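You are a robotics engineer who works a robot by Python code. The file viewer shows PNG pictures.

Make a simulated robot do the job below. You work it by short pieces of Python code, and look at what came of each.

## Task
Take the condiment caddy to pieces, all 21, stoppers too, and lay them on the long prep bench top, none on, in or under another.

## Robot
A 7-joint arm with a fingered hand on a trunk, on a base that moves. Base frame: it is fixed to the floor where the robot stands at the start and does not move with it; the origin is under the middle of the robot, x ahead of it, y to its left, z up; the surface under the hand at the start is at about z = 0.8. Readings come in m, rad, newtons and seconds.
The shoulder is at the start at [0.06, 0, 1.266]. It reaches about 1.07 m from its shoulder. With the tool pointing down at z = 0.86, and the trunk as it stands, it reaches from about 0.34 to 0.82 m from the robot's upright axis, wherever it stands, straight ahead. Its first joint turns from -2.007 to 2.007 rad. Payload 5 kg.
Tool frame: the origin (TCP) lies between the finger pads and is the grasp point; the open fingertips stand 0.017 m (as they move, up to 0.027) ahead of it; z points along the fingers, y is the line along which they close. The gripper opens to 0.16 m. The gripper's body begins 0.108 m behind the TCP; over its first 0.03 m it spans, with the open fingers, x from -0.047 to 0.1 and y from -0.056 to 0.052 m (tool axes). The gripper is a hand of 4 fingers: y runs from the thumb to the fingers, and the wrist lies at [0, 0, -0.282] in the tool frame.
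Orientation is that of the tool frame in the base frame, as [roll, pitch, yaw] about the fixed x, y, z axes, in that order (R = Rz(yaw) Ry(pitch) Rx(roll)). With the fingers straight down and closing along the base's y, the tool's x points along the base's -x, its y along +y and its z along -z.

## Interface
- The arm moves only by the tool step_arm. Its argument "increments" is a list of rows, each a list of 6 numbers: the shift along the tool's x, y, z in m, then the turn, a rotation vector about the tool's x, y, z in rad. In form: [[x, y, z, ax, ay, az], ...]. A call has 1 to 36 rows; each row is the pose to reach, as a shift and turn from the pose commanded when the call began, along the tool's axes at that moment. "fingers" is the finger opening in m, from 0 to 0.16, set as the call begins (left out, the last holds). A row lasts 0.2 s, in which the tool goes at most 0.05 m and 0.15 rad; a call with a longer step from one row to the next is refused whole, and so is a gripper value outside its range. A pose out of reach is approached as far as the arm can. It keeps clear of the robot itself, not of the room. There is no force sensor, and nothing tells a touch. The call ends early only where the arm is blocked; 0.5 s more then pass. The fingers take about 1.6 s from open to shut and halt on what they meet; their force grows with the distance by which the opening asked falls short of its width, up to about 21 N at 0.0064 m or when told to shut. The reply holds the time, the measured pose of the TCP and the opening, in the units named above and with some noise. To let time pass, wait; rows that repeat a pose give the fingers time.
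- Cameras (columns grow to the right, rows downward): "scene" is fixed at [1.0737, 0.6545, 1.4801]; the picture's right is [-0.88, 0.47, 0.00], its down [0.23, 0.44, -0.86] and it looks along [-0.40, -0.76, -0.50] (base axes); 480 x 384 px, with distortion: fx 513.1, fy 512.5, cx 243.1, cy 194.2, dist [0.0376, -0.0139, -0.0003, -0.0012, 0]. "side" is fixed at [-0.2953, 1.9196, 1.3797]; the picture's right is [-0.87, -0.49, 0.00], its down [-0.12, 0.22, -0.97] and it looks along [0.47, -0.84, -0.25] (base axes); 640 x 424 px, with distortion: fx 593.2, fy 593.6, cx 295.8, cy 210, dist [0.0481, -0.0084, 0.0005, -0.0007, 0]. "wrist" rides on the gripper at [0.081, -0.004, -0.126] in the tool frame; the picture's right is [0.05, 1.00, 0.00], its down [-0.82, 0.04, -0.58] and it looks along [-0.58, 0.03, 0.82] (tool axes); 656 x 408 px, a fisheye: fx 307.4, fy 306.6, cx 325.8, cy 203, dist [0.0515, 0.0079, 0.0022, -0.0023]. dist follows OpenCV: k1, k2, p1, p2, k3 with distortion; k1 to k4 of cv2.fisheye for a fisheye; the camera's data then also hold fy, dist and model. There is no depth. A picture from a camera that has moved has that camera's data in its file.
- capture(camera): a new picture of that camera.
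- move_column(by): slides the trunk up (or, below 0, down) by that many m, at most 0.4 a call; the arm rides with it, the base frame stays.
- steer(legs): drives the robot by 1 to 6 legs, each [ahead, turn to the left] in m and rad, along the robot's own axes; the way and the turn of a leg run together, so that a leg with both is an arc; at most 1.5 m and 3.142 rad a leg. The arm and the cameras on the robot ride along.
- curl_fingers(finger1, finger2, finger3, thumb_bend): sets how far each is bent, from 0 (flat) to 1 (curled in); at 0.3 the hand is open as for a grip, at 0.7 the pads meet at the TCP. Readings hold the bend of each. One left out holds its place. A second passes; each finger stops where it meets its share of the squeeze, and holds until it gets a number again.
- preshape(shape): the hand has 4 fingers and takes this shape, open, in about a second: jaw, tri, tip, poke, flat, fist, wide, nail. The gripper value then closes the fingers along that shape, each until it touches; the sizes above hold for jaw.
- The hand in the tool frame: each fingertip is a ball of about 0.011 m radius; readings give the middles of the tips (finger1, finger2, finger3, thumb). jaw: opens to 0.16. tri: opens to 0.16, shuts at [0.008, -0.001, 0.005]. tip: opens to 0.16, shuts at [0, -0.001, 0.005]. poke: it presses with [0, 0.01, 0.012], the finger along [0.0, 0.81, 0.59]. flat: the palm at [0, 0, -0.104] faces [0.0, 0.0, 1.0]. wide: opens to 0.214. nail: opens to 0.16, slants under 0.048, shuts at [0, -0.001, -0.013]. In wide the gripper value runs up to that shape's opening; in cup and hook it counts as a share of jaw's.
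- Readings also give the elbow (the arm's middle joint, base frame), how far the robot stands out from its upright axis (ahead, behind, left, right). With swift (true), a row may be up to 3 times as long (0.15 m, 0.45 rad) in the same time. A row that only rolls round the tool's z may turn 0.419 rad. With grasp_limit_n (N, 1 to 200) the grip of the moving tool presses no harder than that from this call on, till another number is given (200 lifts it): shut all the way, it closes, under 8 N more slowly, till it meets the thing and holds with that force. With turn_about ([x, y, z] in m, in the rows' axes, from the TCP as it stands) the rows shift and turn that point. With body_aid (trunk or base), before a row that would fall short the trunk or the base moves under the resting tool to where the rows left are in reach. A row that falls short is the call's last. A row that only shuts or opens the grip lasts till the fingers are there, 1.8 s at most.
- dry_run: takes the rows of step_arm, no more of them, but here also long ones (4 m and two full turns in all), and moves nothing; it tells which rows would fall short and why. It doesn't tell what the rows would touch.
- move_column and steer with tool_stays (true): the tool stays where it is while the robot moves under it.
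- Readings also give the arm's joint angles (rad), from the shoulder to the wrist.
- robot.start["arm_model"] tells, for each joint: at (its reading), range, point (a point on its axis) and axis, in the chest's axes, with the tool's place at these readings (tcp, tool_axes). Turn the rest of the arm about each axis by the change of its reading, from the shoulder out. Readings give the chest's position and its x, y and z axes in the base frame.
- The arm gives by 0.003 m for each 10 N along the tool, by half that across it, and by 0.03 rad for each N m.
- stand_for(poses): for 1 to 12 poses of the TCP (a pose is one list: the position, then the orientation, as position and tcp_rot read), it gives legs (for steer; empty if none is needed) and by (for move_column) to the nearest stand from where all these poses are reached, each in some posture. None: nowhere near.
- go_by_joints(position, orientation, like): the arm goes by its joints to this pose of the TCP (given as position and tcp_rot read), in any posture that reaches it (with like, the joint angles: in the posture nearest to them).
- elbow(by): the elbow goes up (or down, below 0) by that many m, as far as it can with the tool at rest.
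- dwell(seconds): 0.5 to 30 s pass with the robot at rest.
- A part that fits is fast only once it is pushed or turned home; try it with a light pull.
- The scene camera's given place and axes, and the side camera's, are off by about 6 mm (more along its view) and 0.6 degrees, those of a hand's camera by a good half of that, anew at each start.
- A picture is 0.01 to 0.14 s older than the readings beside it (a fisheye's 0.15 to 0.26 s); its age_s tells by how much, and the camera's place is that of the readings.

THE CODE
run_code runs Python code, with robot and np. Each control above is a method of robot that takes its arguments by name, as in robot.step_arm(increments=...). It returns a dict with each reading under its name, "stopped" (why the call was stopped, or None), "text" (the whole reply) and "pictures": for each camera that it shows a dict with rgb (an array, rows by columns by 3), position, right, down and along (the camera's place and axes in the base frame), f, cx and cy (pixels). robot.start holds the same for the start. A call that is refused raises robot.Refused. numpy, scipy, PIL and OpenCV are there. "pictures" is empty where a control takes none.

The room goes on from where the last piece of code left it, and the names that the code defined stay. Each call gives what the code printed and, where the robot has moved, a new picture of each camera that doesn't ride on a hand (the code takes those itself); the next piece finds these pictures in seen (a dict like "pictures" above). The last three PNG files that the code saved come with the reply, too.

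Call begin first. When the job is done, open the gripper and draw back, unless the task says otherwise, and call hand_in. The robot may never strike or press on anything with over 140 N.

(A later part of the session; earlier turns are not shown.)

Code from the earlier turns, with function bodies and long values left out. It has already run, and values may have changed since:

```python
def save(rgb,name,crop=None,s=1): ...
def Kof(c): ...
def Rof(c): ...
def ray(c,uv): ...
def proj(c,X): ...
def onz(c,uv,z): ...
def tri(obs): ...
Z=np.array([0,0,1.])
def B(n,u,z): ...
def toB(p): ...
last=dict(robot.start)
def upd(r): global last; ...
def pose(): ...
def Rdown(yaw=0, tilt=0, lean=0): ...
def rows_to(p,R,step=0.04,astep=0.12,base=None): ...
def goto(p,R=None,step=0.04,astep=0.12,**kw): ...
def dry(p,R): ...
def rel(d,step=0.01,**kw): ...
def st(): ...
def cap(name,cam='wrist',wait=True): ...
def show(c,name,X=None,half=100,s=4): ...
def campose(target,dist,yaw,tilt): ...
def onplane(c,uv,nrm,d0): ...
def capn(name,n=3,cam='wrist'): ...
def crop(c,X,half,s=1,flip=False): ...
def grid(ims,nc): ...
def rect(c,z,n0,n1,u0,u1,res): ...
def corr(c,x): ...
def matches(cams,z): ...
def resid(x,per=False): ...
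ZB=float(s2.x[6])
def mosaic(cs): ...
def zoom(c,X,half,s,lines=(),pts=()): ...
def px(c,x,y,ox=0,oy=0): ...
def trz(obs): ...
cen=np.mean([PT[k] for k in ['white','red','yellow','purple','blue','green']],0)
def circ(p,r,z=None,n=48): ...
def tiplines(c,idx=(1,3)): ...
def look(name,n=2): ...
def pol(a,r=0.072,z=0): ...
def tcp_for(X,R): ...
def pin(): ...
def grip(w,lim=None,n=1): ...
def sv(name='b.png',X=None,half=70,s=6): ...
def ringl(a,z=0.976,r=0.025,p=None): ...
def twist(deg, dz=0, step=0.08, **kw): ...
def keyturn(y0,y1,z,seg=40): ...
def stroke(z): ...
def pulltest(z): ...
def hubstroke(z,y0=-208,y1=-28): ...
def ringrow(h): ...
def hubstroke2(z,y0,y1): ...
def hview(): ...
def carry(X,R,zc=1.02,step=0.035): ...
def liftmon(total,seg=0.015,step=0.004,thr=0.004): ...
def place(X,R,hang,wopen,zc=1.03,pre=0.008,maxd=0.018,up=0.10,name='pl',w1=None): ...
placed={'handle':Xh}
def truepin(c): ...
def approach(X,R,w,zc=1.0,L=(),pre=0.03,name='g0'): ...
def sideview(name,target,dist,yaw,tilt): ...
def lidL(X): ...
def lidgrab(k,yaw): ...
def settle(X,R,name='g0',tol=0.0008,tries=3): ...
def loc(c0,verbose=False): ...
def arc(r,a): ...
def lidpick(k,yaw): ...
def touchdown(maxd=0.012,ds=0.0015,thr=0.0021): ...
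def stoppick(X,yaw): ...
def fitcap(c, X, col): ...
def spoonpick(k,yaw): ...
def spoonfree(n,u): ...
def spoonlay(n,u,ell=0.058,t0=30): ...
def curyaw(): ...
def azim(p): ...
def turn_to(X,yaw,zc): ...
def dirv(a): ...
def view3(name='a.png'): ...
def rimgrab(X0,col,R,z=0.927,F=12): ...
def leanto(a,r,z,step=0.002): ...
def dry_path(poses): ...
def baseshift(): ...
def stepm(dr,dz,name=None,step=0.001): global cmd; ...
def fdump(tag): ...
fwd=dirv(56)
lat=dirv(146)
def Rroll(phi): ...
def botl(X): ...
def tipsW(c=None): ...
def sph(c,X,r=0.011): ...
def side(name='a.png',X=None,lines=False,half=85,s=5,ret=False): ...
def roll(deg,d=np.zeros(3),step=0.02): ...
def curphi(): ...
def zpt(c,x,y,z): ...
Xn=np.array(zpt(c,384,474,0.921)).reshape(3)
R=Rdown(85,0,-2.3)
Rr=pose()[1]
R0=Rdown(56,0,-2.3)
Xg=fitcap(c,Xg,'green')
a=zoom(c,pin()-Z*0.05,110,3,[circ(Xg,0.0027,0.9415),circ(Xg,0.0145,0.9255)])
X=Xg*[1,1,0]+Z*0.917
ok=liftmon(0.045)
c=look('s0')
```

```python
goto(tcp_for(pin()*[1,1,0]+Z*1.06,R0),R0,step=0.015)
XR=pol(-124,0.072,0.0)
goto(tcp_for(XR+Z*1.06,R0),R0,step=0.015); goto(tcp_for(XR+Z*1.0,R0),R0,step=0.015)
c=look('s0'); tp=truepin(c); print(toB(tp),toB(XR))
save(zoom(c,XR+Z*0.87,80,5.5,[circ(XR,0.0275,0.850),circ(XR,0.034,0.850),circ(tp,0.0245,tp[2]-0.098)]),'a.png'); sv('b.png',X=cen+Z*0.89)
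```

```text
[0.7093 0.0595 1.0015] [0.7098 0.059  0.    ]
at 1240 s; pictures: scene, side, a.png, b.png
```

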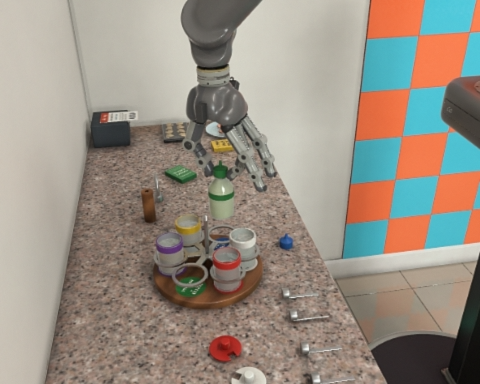

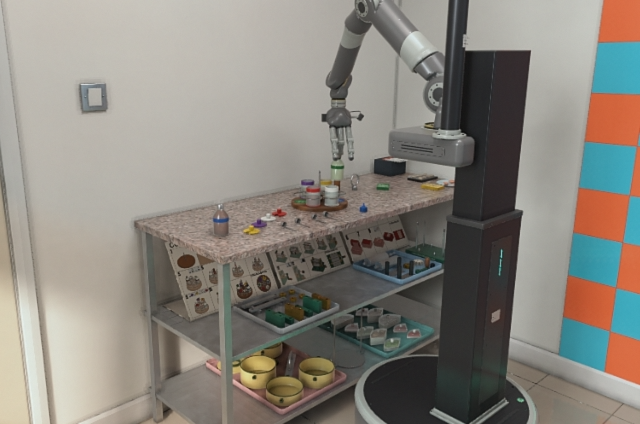

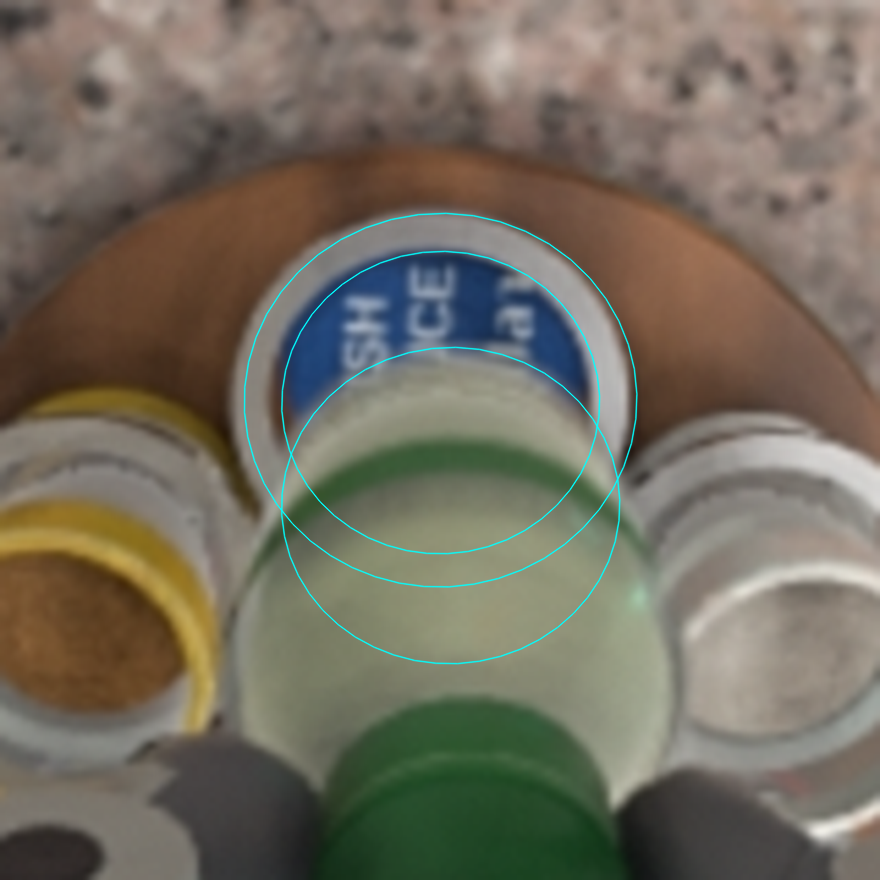

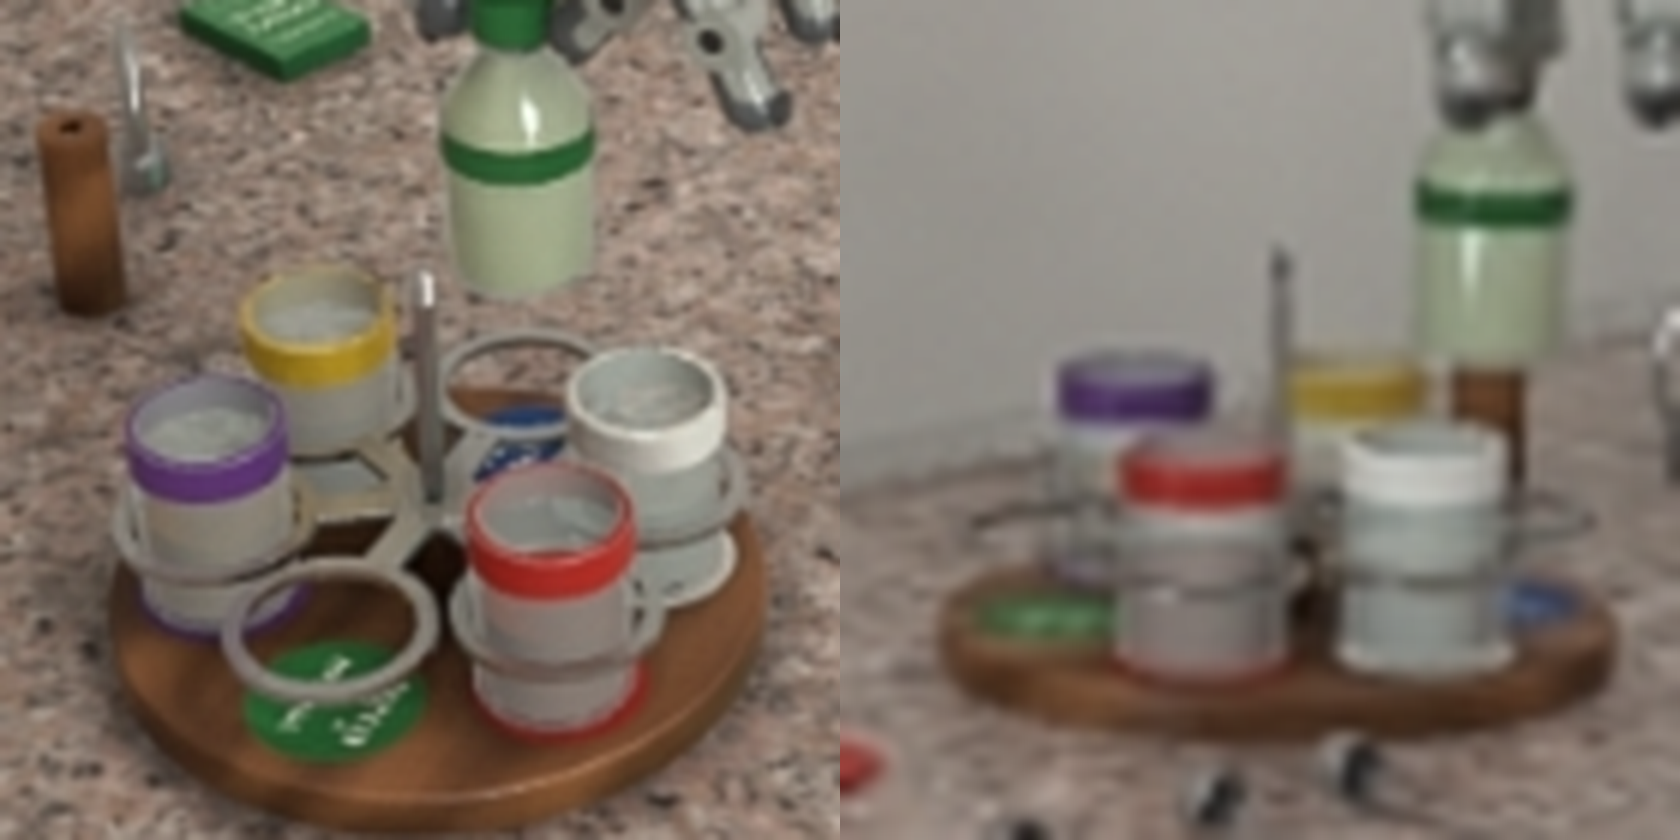

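```python
XR2=XR-lat*0.0014-fwd*0.0008
goto(tcp_for(XR2+Z*0.965,R0),R0,step=0.012); c=settle(XR2+Z*0.957,R0,tries=4,tol=0.001); tp=truepin(c)
save(zoom(c,XR+Z*0.86,70,6.2,[circ(XR-lat*0.0018,0.0275,0.850),circ(tp,0.0245,tp[2]-0.098)]),'a.png'); sv('b.png',X=XR+Z*0.86,half=40,s=10)
```

```text
settled err mm [-1.1821 -2.1111  1.9062]
at 1248 s; pictures: scene, side, a.png, b.png
```

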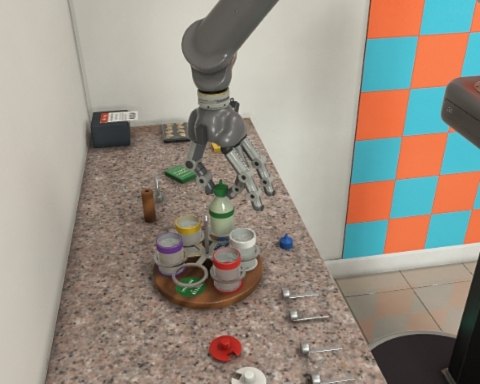

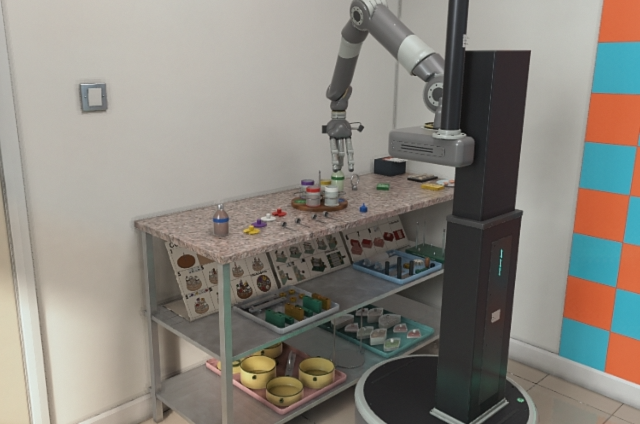

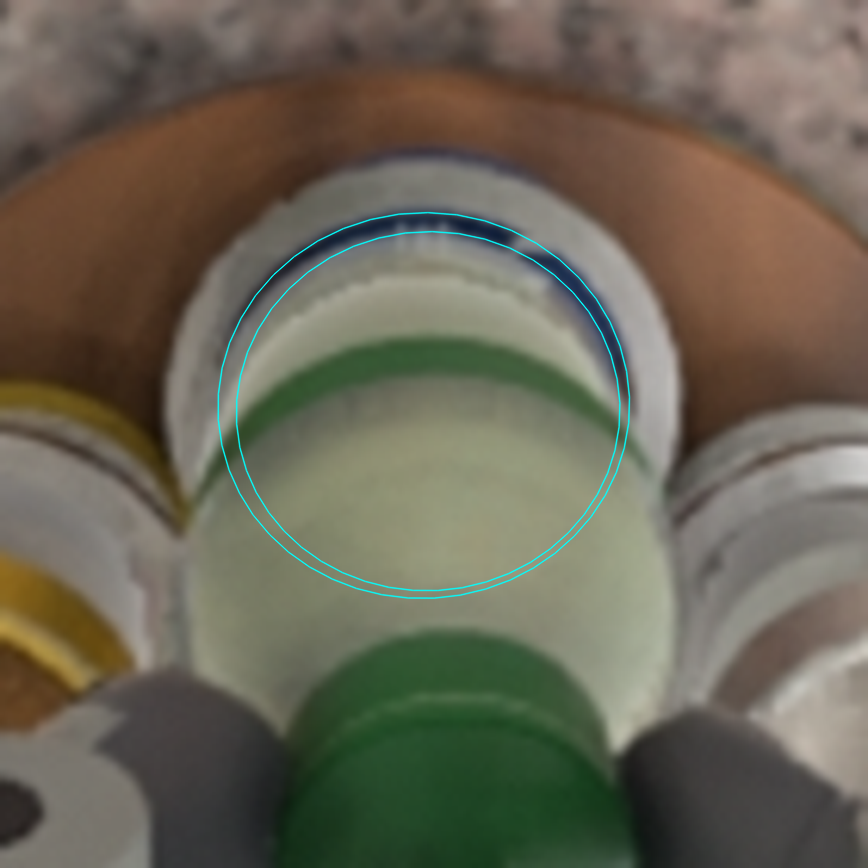

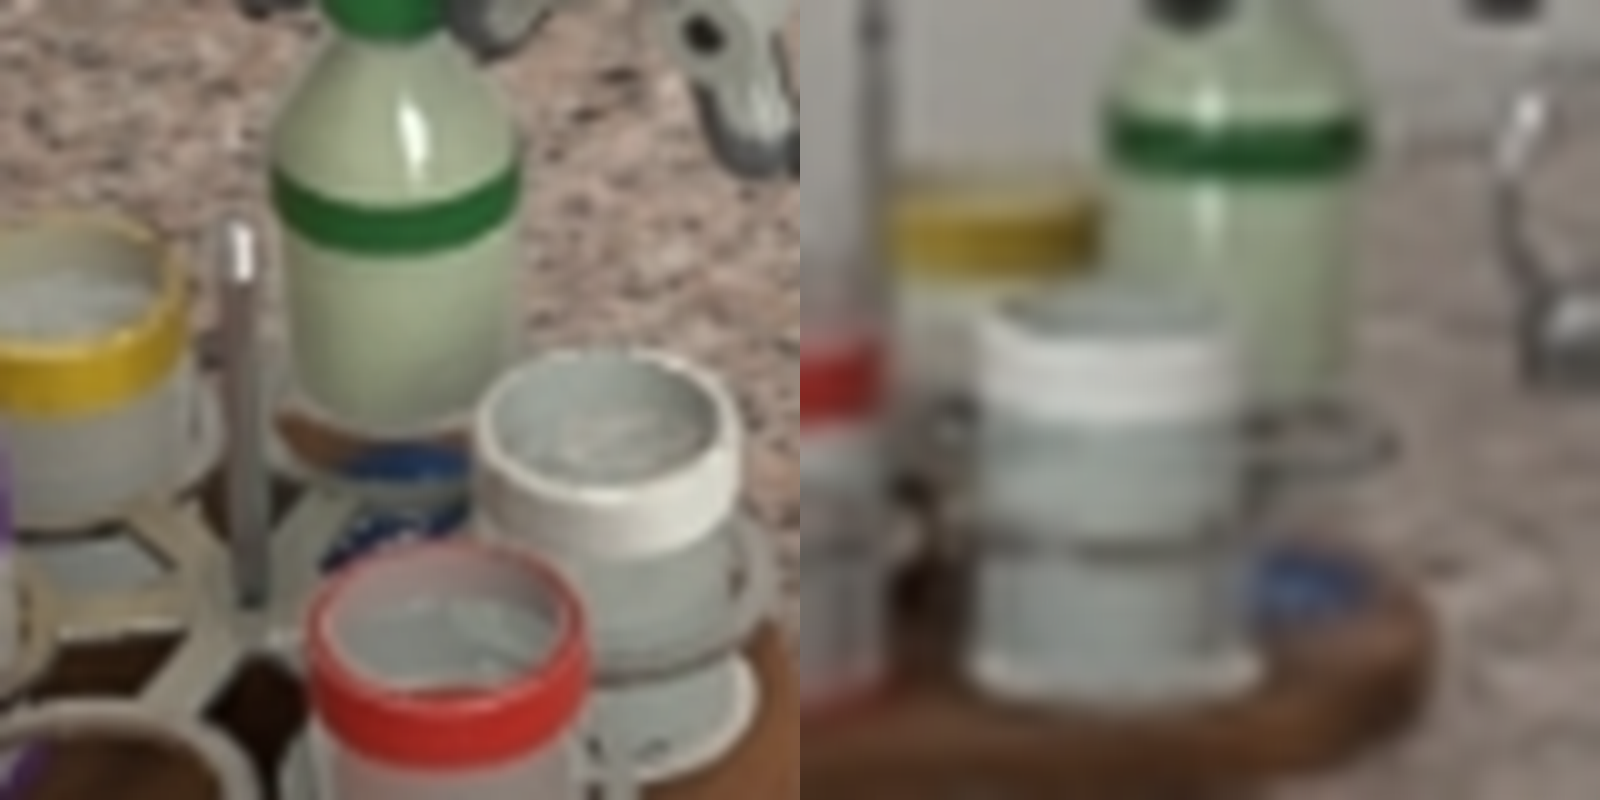

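```python
rel(fwd*0.0018+lat*0.0004-Z*0.004,step=0.003); rel(-Z*0.014,step=0.003)
c=look('s0'); tp=truepin(c); print(toB(tp),toB(XR2))
save(zoom(c,XR+Z*0.86,70,6.2,[circ(XR-lat*0.0018,0.0275,0.850),circ(XR-lat*0.0018,0.034,0.850)]),'a.png'); sv('b.png',X=cen+Z*0.88)
```

```text
[0.7114 0.0589 0.9384] [0.7105 0.0576 0.    ]
at 1251 s; pictures: scene, side, a.png, b.png
```

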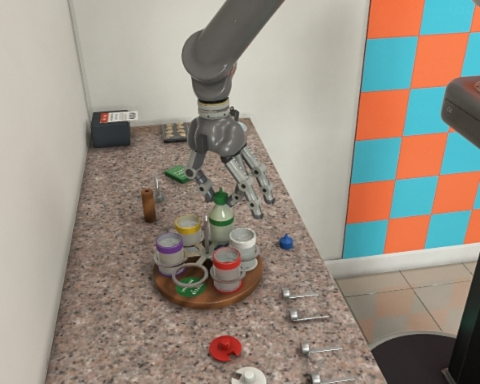

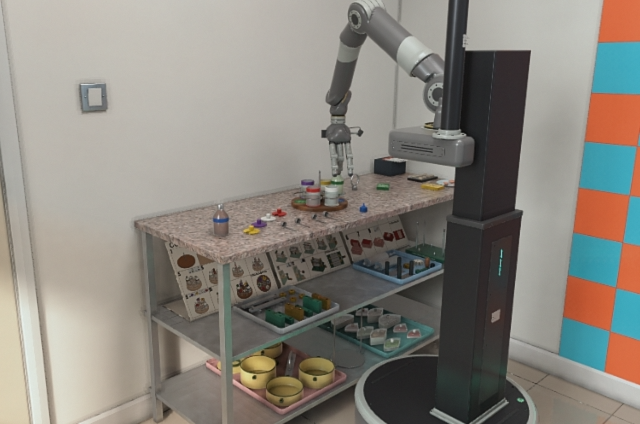

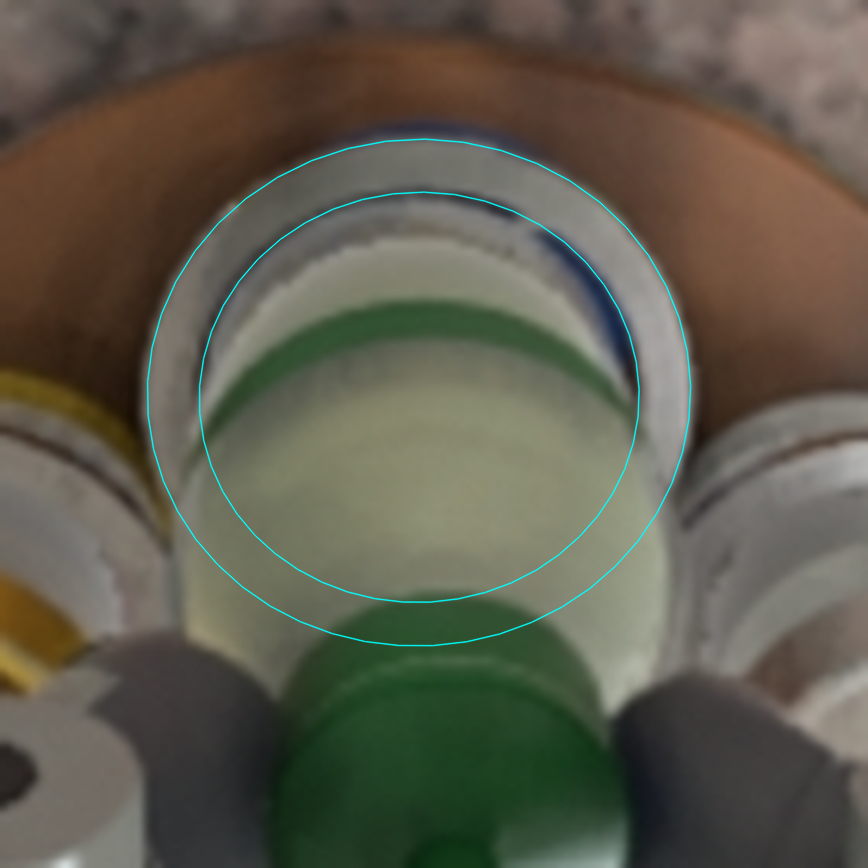

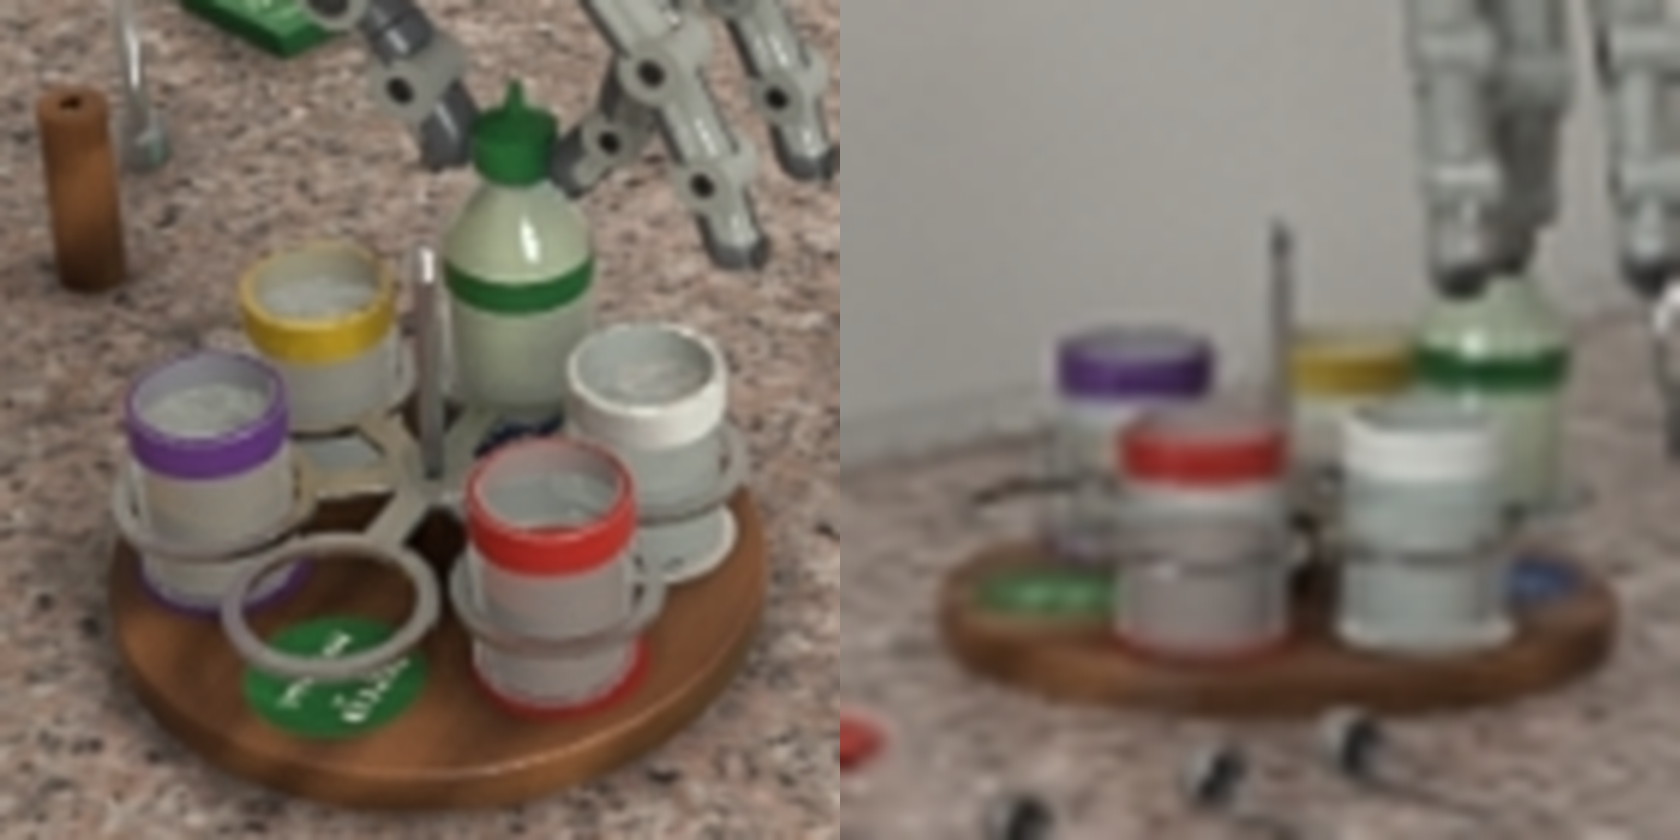

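```python
rel(-Z*0.016,step=0.004); lag=touchdown(0.012)
if lag:
    rel(Z*0.001); grip(0.033,None,2); grip(0.042,200,2); rel(Z*0.02,step=0.008); goto(tcp_for(XR+Z*0.975,R0),R0,step=0.02)
    c=look('s1'); Xb=fitcap(c,XR,'green'); print(toB(Xb))
    a=zoom(c,pin()-Z*0.05,90,3.4,[circ(Xb,0.0027,0.9415),circ(Xb,0.0145,0.9255)])
    for phi in (15,30,44): goto(tcp_for(Xb+Z*0.975,Rroll(phi)),Rroll(phi),astep=0.1)
    R=Rroll(44); X=Xb*[1,1,0]+Z*0.9225
    goto(tcp_for(X+Z*0.02,R),R,step=0.012); c=settle(X+Z*0.02,R,tries=1); rel(X-truepin(c),step=0.005); c=settle(X,R,tries=3,tol=0.0015)
    save(np.hstack([a,side(ret=True,lines=True,s=3.6)]),'a.png')
```

```text
lag mm [0.0, -0.4, -0.3, 2.0] pinch z 0.118
[0.7133 0.0585 0.    ]
settled err mm [ 1.2177 -1.2578 -0.5909]
settled err mm [-0.0469 -0.6808 -0.7055]
pin [ -0.5  -0.3 921.9] f1 [-37.5 121.5 916.8] f2 [ -0.5  31.8 922.2] th [ -0.1 -33.3 921.9] w 0.0424
at 1268 s; pictures: scene, side, a.png
```

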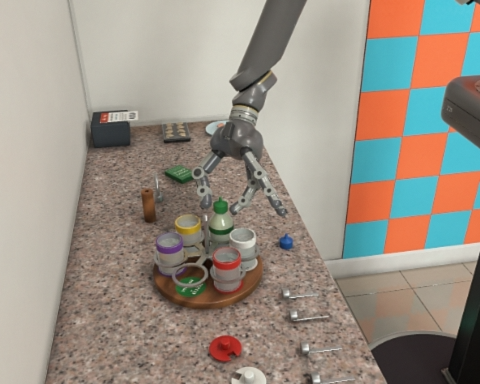

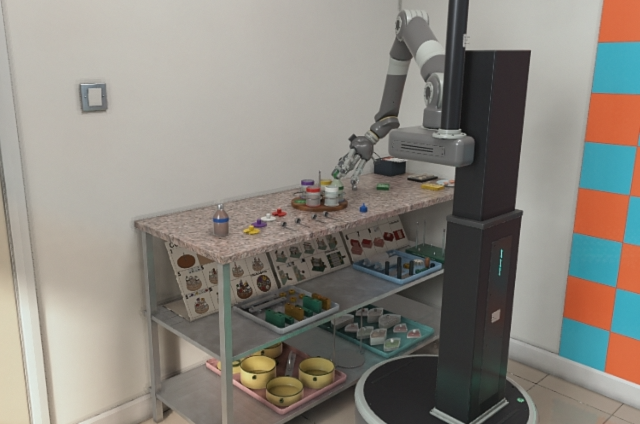

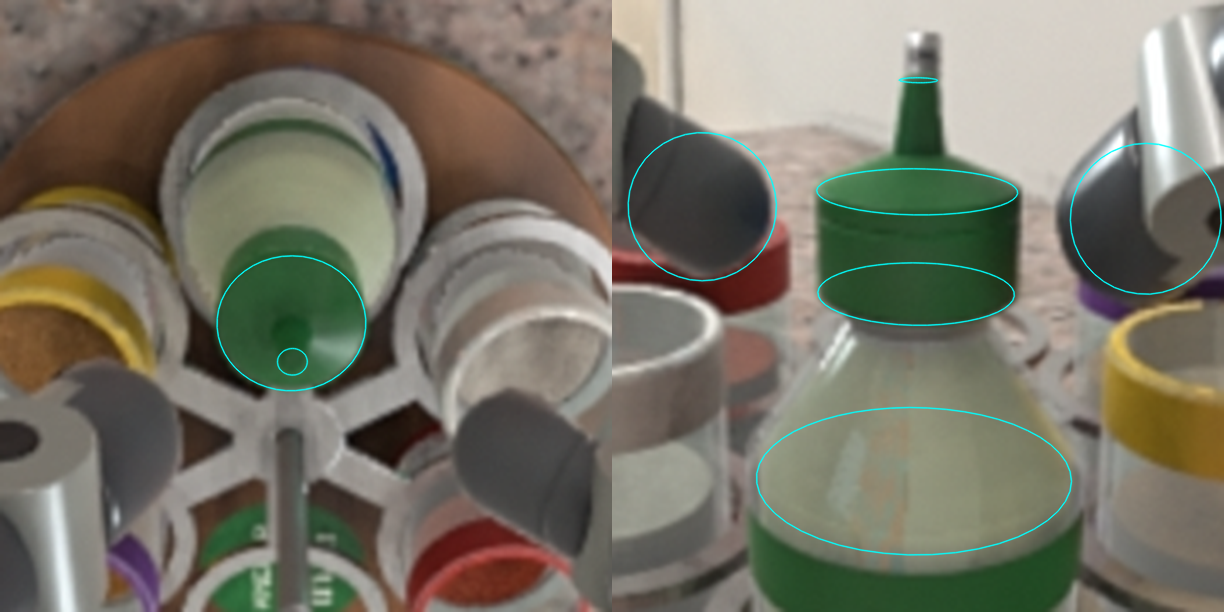

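```python
grip(0.0,16,5); ims=[side(ret=True,s=3.6)]
for b in (0.5,0.6,0.6,0.6,0.62,0.64):
    upd(robot.curl_fingers(finger1=b)); print(last['bend'],last['fingertips'][0])
rel(Z*0.003); ims.append(side(ret=True,s=3.6))
for b in (0.66,0.68,0.70):
    upd(robot.curl_fingers(finger1=b)); print(last['bend'],last['fingertips'])
ims.append(side(ret=True,s=3.6))
save(np.hstack(ims),'a.png')
```

```text
pin [ -0.4  -0.2 921.5] f1 [-25.7 100.  904.4] f2 [ -0.2  21.7 921.8] th [ -0.2 -25.5 921.1] w 0.0257
[0.26, 0.65, 0.25, 0.63] [0.03, 0.0952, 0.005]
[0.38, 0.65, 0.25, 0.63] [0.0304, 0.0724, 0.0131]
[0.48, 0.65, 0.25, 0.63] [0.0306, 0.0523, 0.0136]
[0.53, 0.65, 0.25, 0.63] [0.0301, 0.041, 0.0109]
[0.59, 0.65, 0.25, 0.63] [0.0293, 0.0295, 0.0092]
[0.64, 0.65, 0.25, 0.63] [0.03, 0.0227, 0.0073]
pin [  0.6  -0.2 923.7] f1 [-20.   22.5 901.8] f2 [  0.7  21.7 924. ] th [  1.1 -24.6 923.6] w 0.0411
[0.65, 0.64, 0.25, 0.64] [[0.0303, 0.02, 0.0062], [0.0, 0.0233, 0.006], [-0.0305, 0.0981, 0.0029], [0.0, -0.0225, 0.0027]]
[0.65, 0.63, 0.25, 0.64] [[0.0301, 0.0187, 0.0085], [0.0007, 0.0241, 0.0055], [-0.0305, 0.0981, 0.0029], [-0.0007, -0.0218, 0.0028]]
[0.65, 0.63, 0.25, 0.64] [[0.0301, 0.0187, 0.0085], [0.0007, 0.0241, 0.0055], [-0.0305, 0.0981, 0.0029], [-0.0007, -0.0218, 0.0028]]
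pin [ -2.    1.6 926. ] f1 [-21.6  20.6 903.1] f2 [ -2.8  25.8 925.9] th [ -2.5 -20.2 927.4] w 0.0361
at 1281 s; pictures: scene, side, a.png
```

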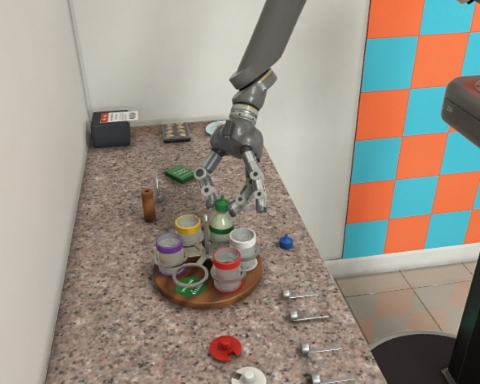

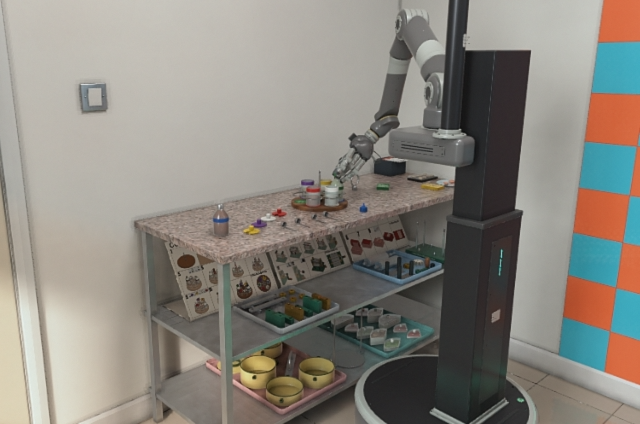

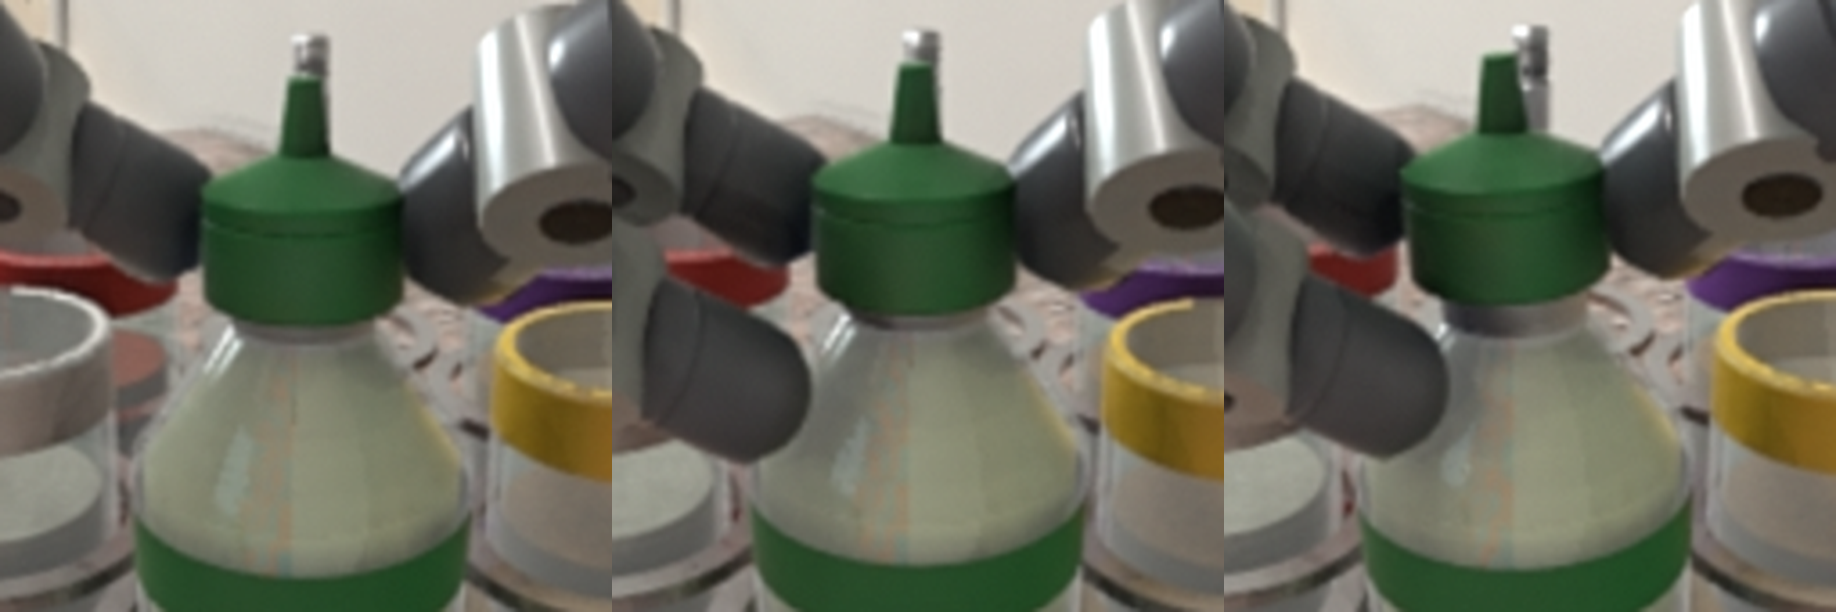

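```python
ims=[]
roll(2,fwd*0.001+Z*0.003); ims.append(side(ret=True,s=3.6))
upd(robot.curl_fingers(finger1=0.6)); rel(Z*0.003,step=0.002); ims.append(side(ret=True,s=3.6)); print(last['fingertips'])
rel(Z*0.004,step=0.002); ims.append(side(ret=True,s=3.6)); print(last['fingertips'])
save(np.hstack(ims),'a.png'); sv('b.png',X=cen+Z*0.88)
```

```text
pin [  1.    1.7 927.8] f1 [-18.5  18.9 904.7] f2 [  0.1  25.8 927.7] th [  0.6 -20.2 929.1] w 0.0347
pin [ -0.1   0.4 931.4] f1 [-19.7  29.3 908.7] f2 [ -0.2  25.3 931.8] th [ -0.5 -20.3 932.1] w 0.0441
[[0.0298, 0.0289, 0.0081], [-0.0003, 0.0249, 0.0058], [-0.0305, 0.0981, 0.0029], [-0.0002, -0.0207, 0.0033]]
pin [  0.9  -0.5 935.8] f1 [-18.6  28.4 913. ] f2 [  0.8  24.4 936.2] th [  0.5 -21.3 936.6] w 0.0444
[[0.0298, 0.0289, 0.0081], [-0.0003, 0.0249, 0.0058], [-0.0305, 0.0981, 0.0029], [-0.0002, -0.0207, 0.0033]]
at 1285 s; pictures: scene, side, a.png, b.png
```

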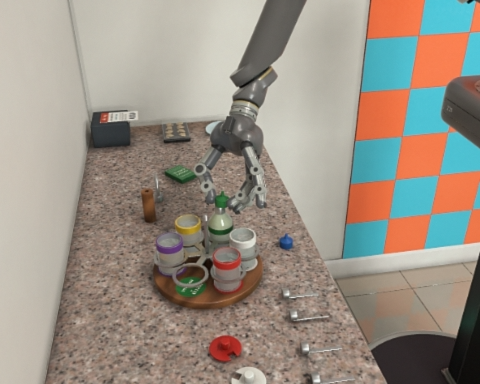

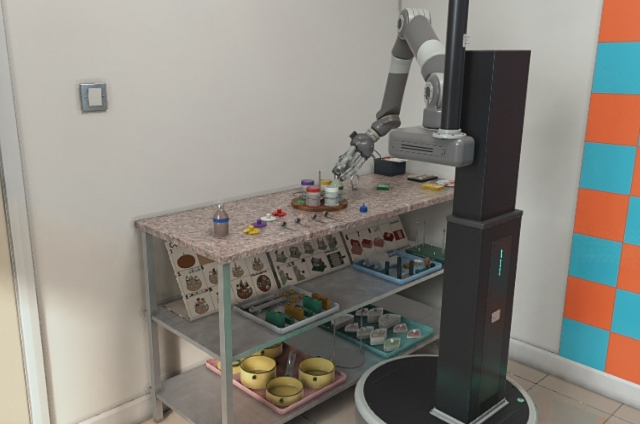

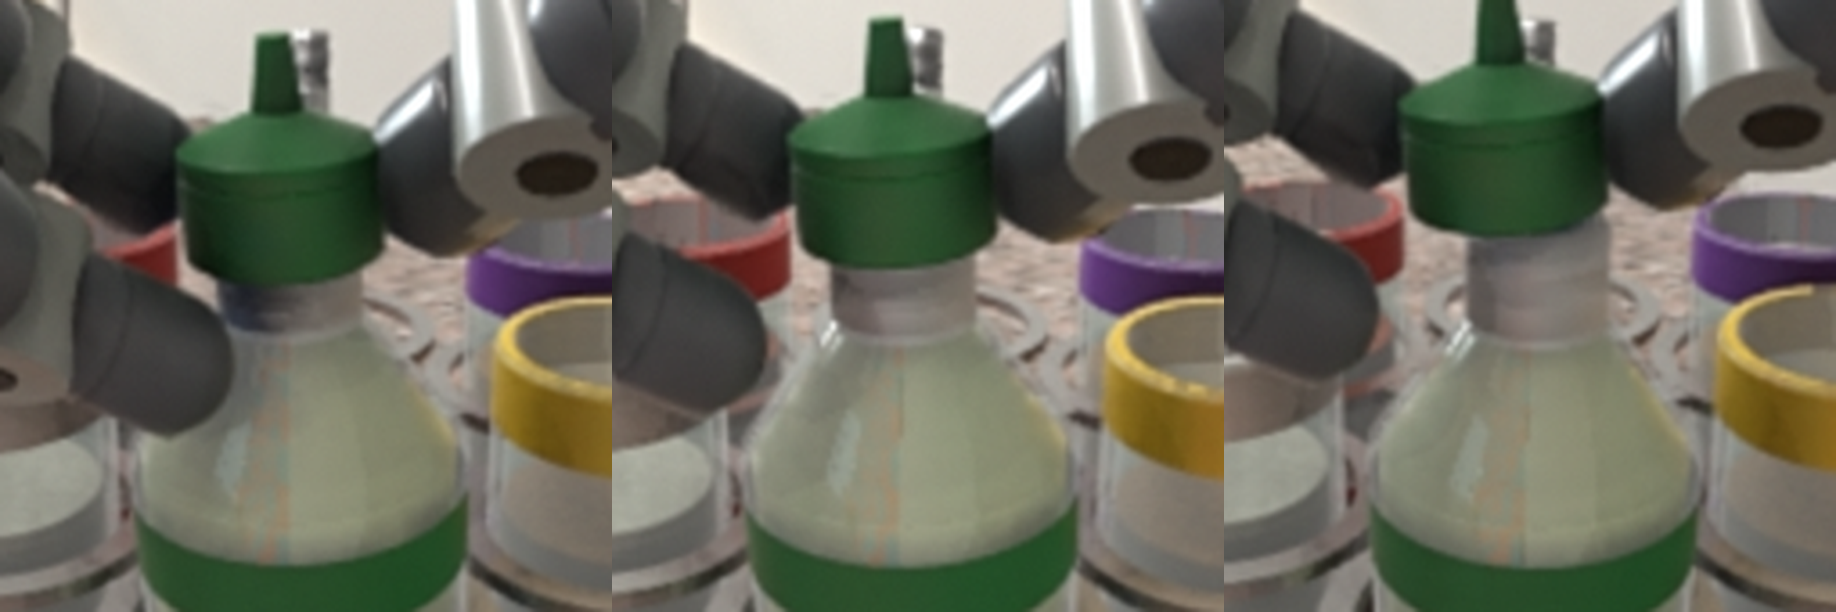

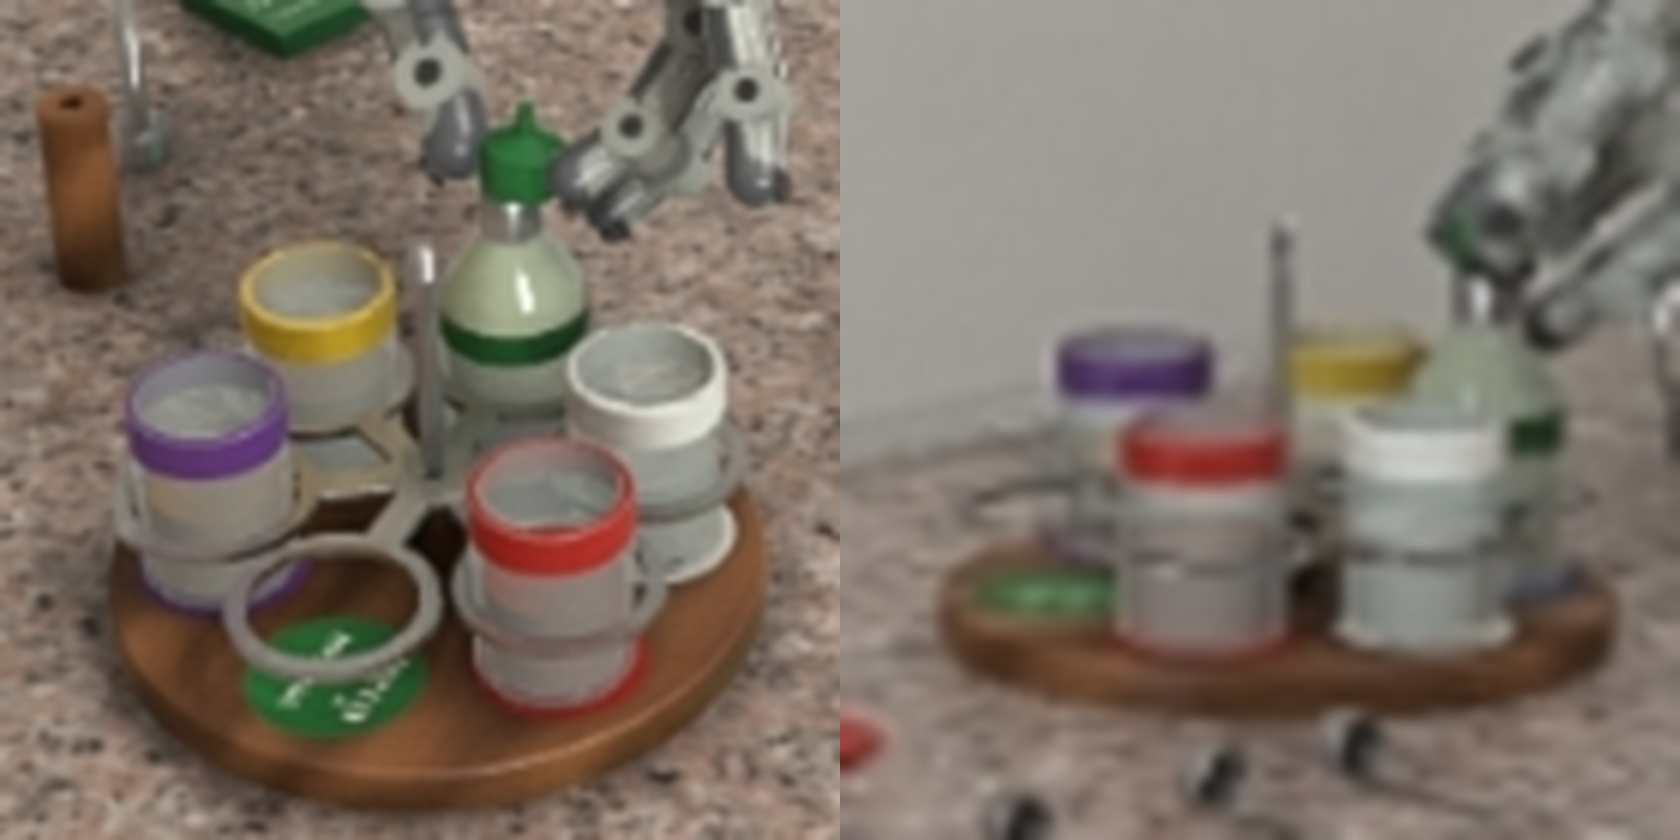

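```python
rel(Z*0.010,step=0.004); rel(Z*0.035,step=0.012)
for k in range(8):
    upd(robot.curl_fingers(finger1=0.0,finger3=0.0))
    if last['bend'][0]<0.05: break
print(k,last['bend'],last['fingertips'],curphi())
R=Rroll(38); XS=B(0.575,-0.005,0)
goto(tcp_for(XS+Z*0.98,R),R,step=0.025,astep=0.05); goto(tcp_for(XS+Z*0.86,R),R,step=0.02); print([toB(t) for t in tipsW()])
goto(tcp_for(XS+Z*(ZB+0.022),R),R,step=0.008)
lag=touchdown(0.015); print(lag)
c=look('s0'); a=np.ascontiguousarray(zoom(c,pin(),85,3.6)[::-1,::-1]); save(a,'a.png'); sv('b.png',X=pin(),half=40,s=10); print(toB(truepin(c)),[toB(t) for t in tipsW(c)])
```

```text
4 [0.03, 0.63, 0.0, 0.65] [[0.0298, 0.1238, -0.0123], [-0.0003, 0.0249, 0.0058], [-0.0303, 0.1276, -0.0168], [-0.0002, -0.0207, 0.0033]] 45.99966778779601
[array([0.451 , 0.033 , 0.8591]), array([0.5531, 0.0088, 0.8602]), array([0.4725, 0.0709, 0.9011]), array([ 0.5906, -0.0173,  0.8605])]
lag mm [0.0, -0.1, 0.1, 0.4, 0.1, 1.0, 2.3] pinch z 0.0145
0.002
[ 0.577  -0.0048  0.8178] [array([0.4542, 0.0332, 0.8164]), array([0.5574, 0.0098, 0.8165]), array([0.4755, 0.0715, 0.8583]), array([ 0.5939, -0.0167,  0.8187])]
at 1301 s; pictures: scene, side, a.png, b.png
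```

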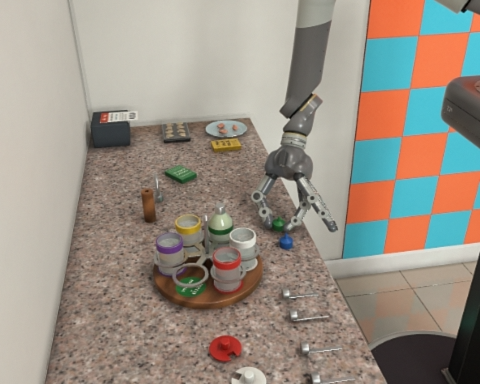

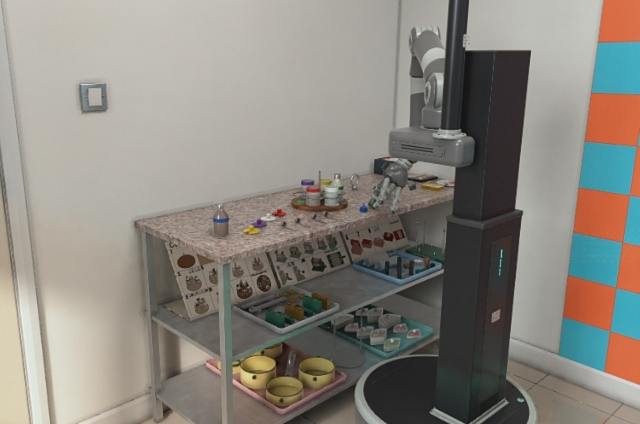

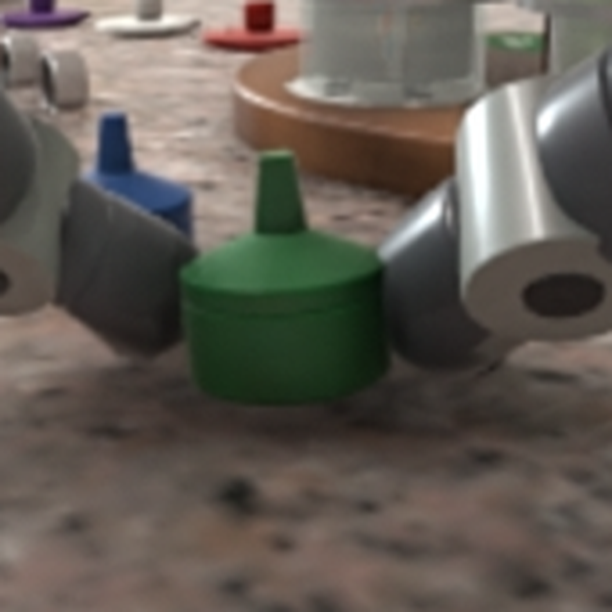

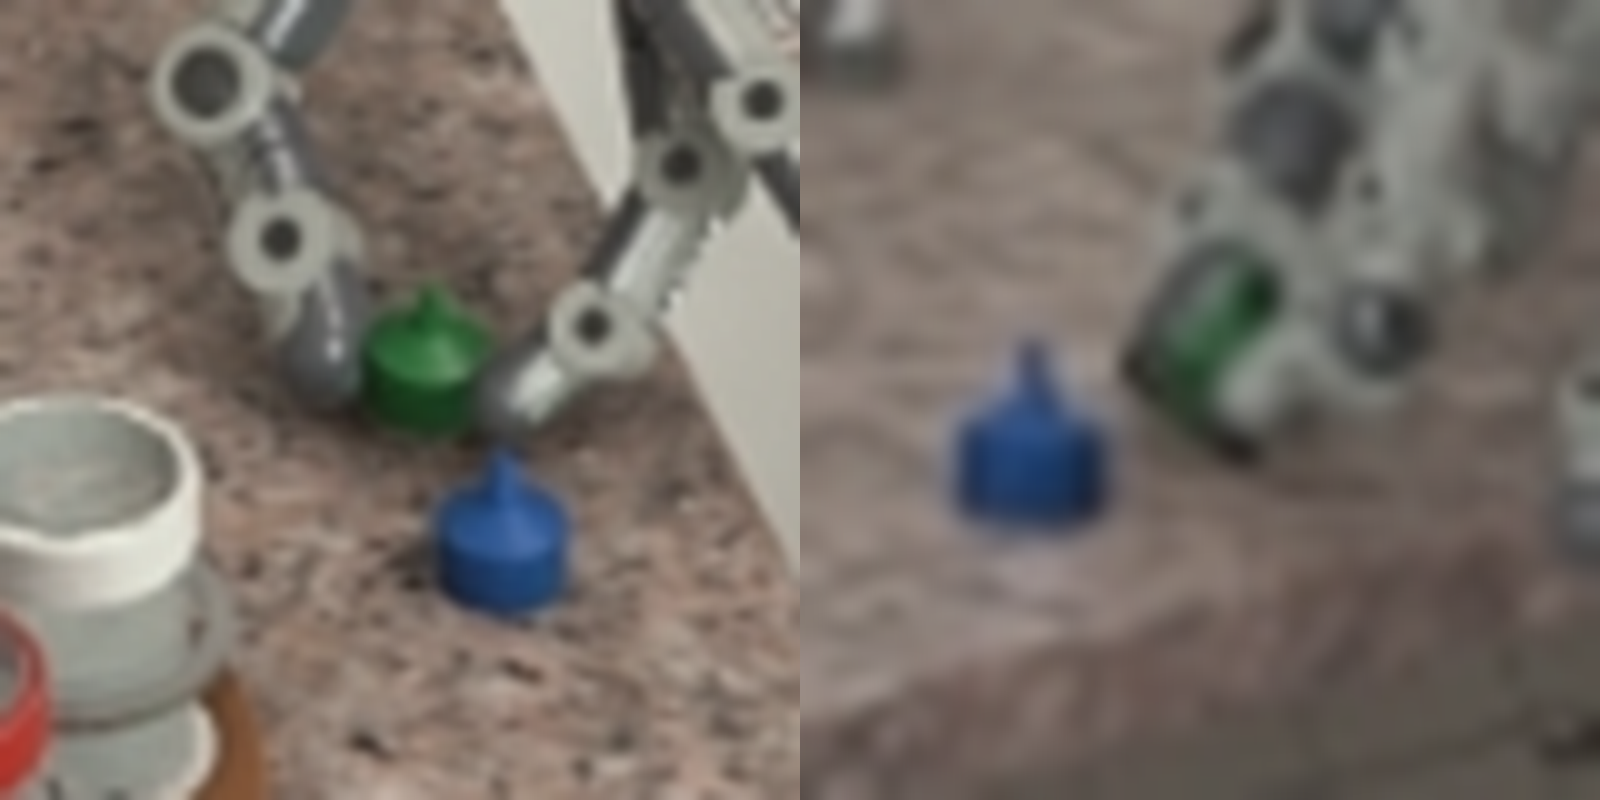

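```python
rel(Z*0.001); grip(0.031,None,3); grip(0.040,200,2)
c=look('s0'); a=np.ascontiguousarray(zoom(c,pin(),60,7)[::-1,::-1])
rel(Z*0.03,step=0.01); goto(tcp_for(XS+Z*0.96,Rroll(20)),Rroll(20),step=0.02,astep=0.08); goto(tcp_for(XS+Z*1.0,R0),R0,step=0.02,astep=0.08); placed['stopper_green']=XS
goto(tcp_for(Xb*[1,1,0]+Z*1.0,R0),R0); goto(tcp_for(Xb*[1,1,0]+Z*0.955,R0),R0,step=0.02)
c=look('s1'); save(np.hstack([zoom(c,Xb*[1,1,0]+Z*0.91,60,7,[circ(Xb,0.0105,0.921),circ(Xb,0.0255,0.875)]),a]),'a.png'); print(c['_z'])
```

```text
(263, 84, 7)
at 1311 s; pictures: scene, side, a.png
```

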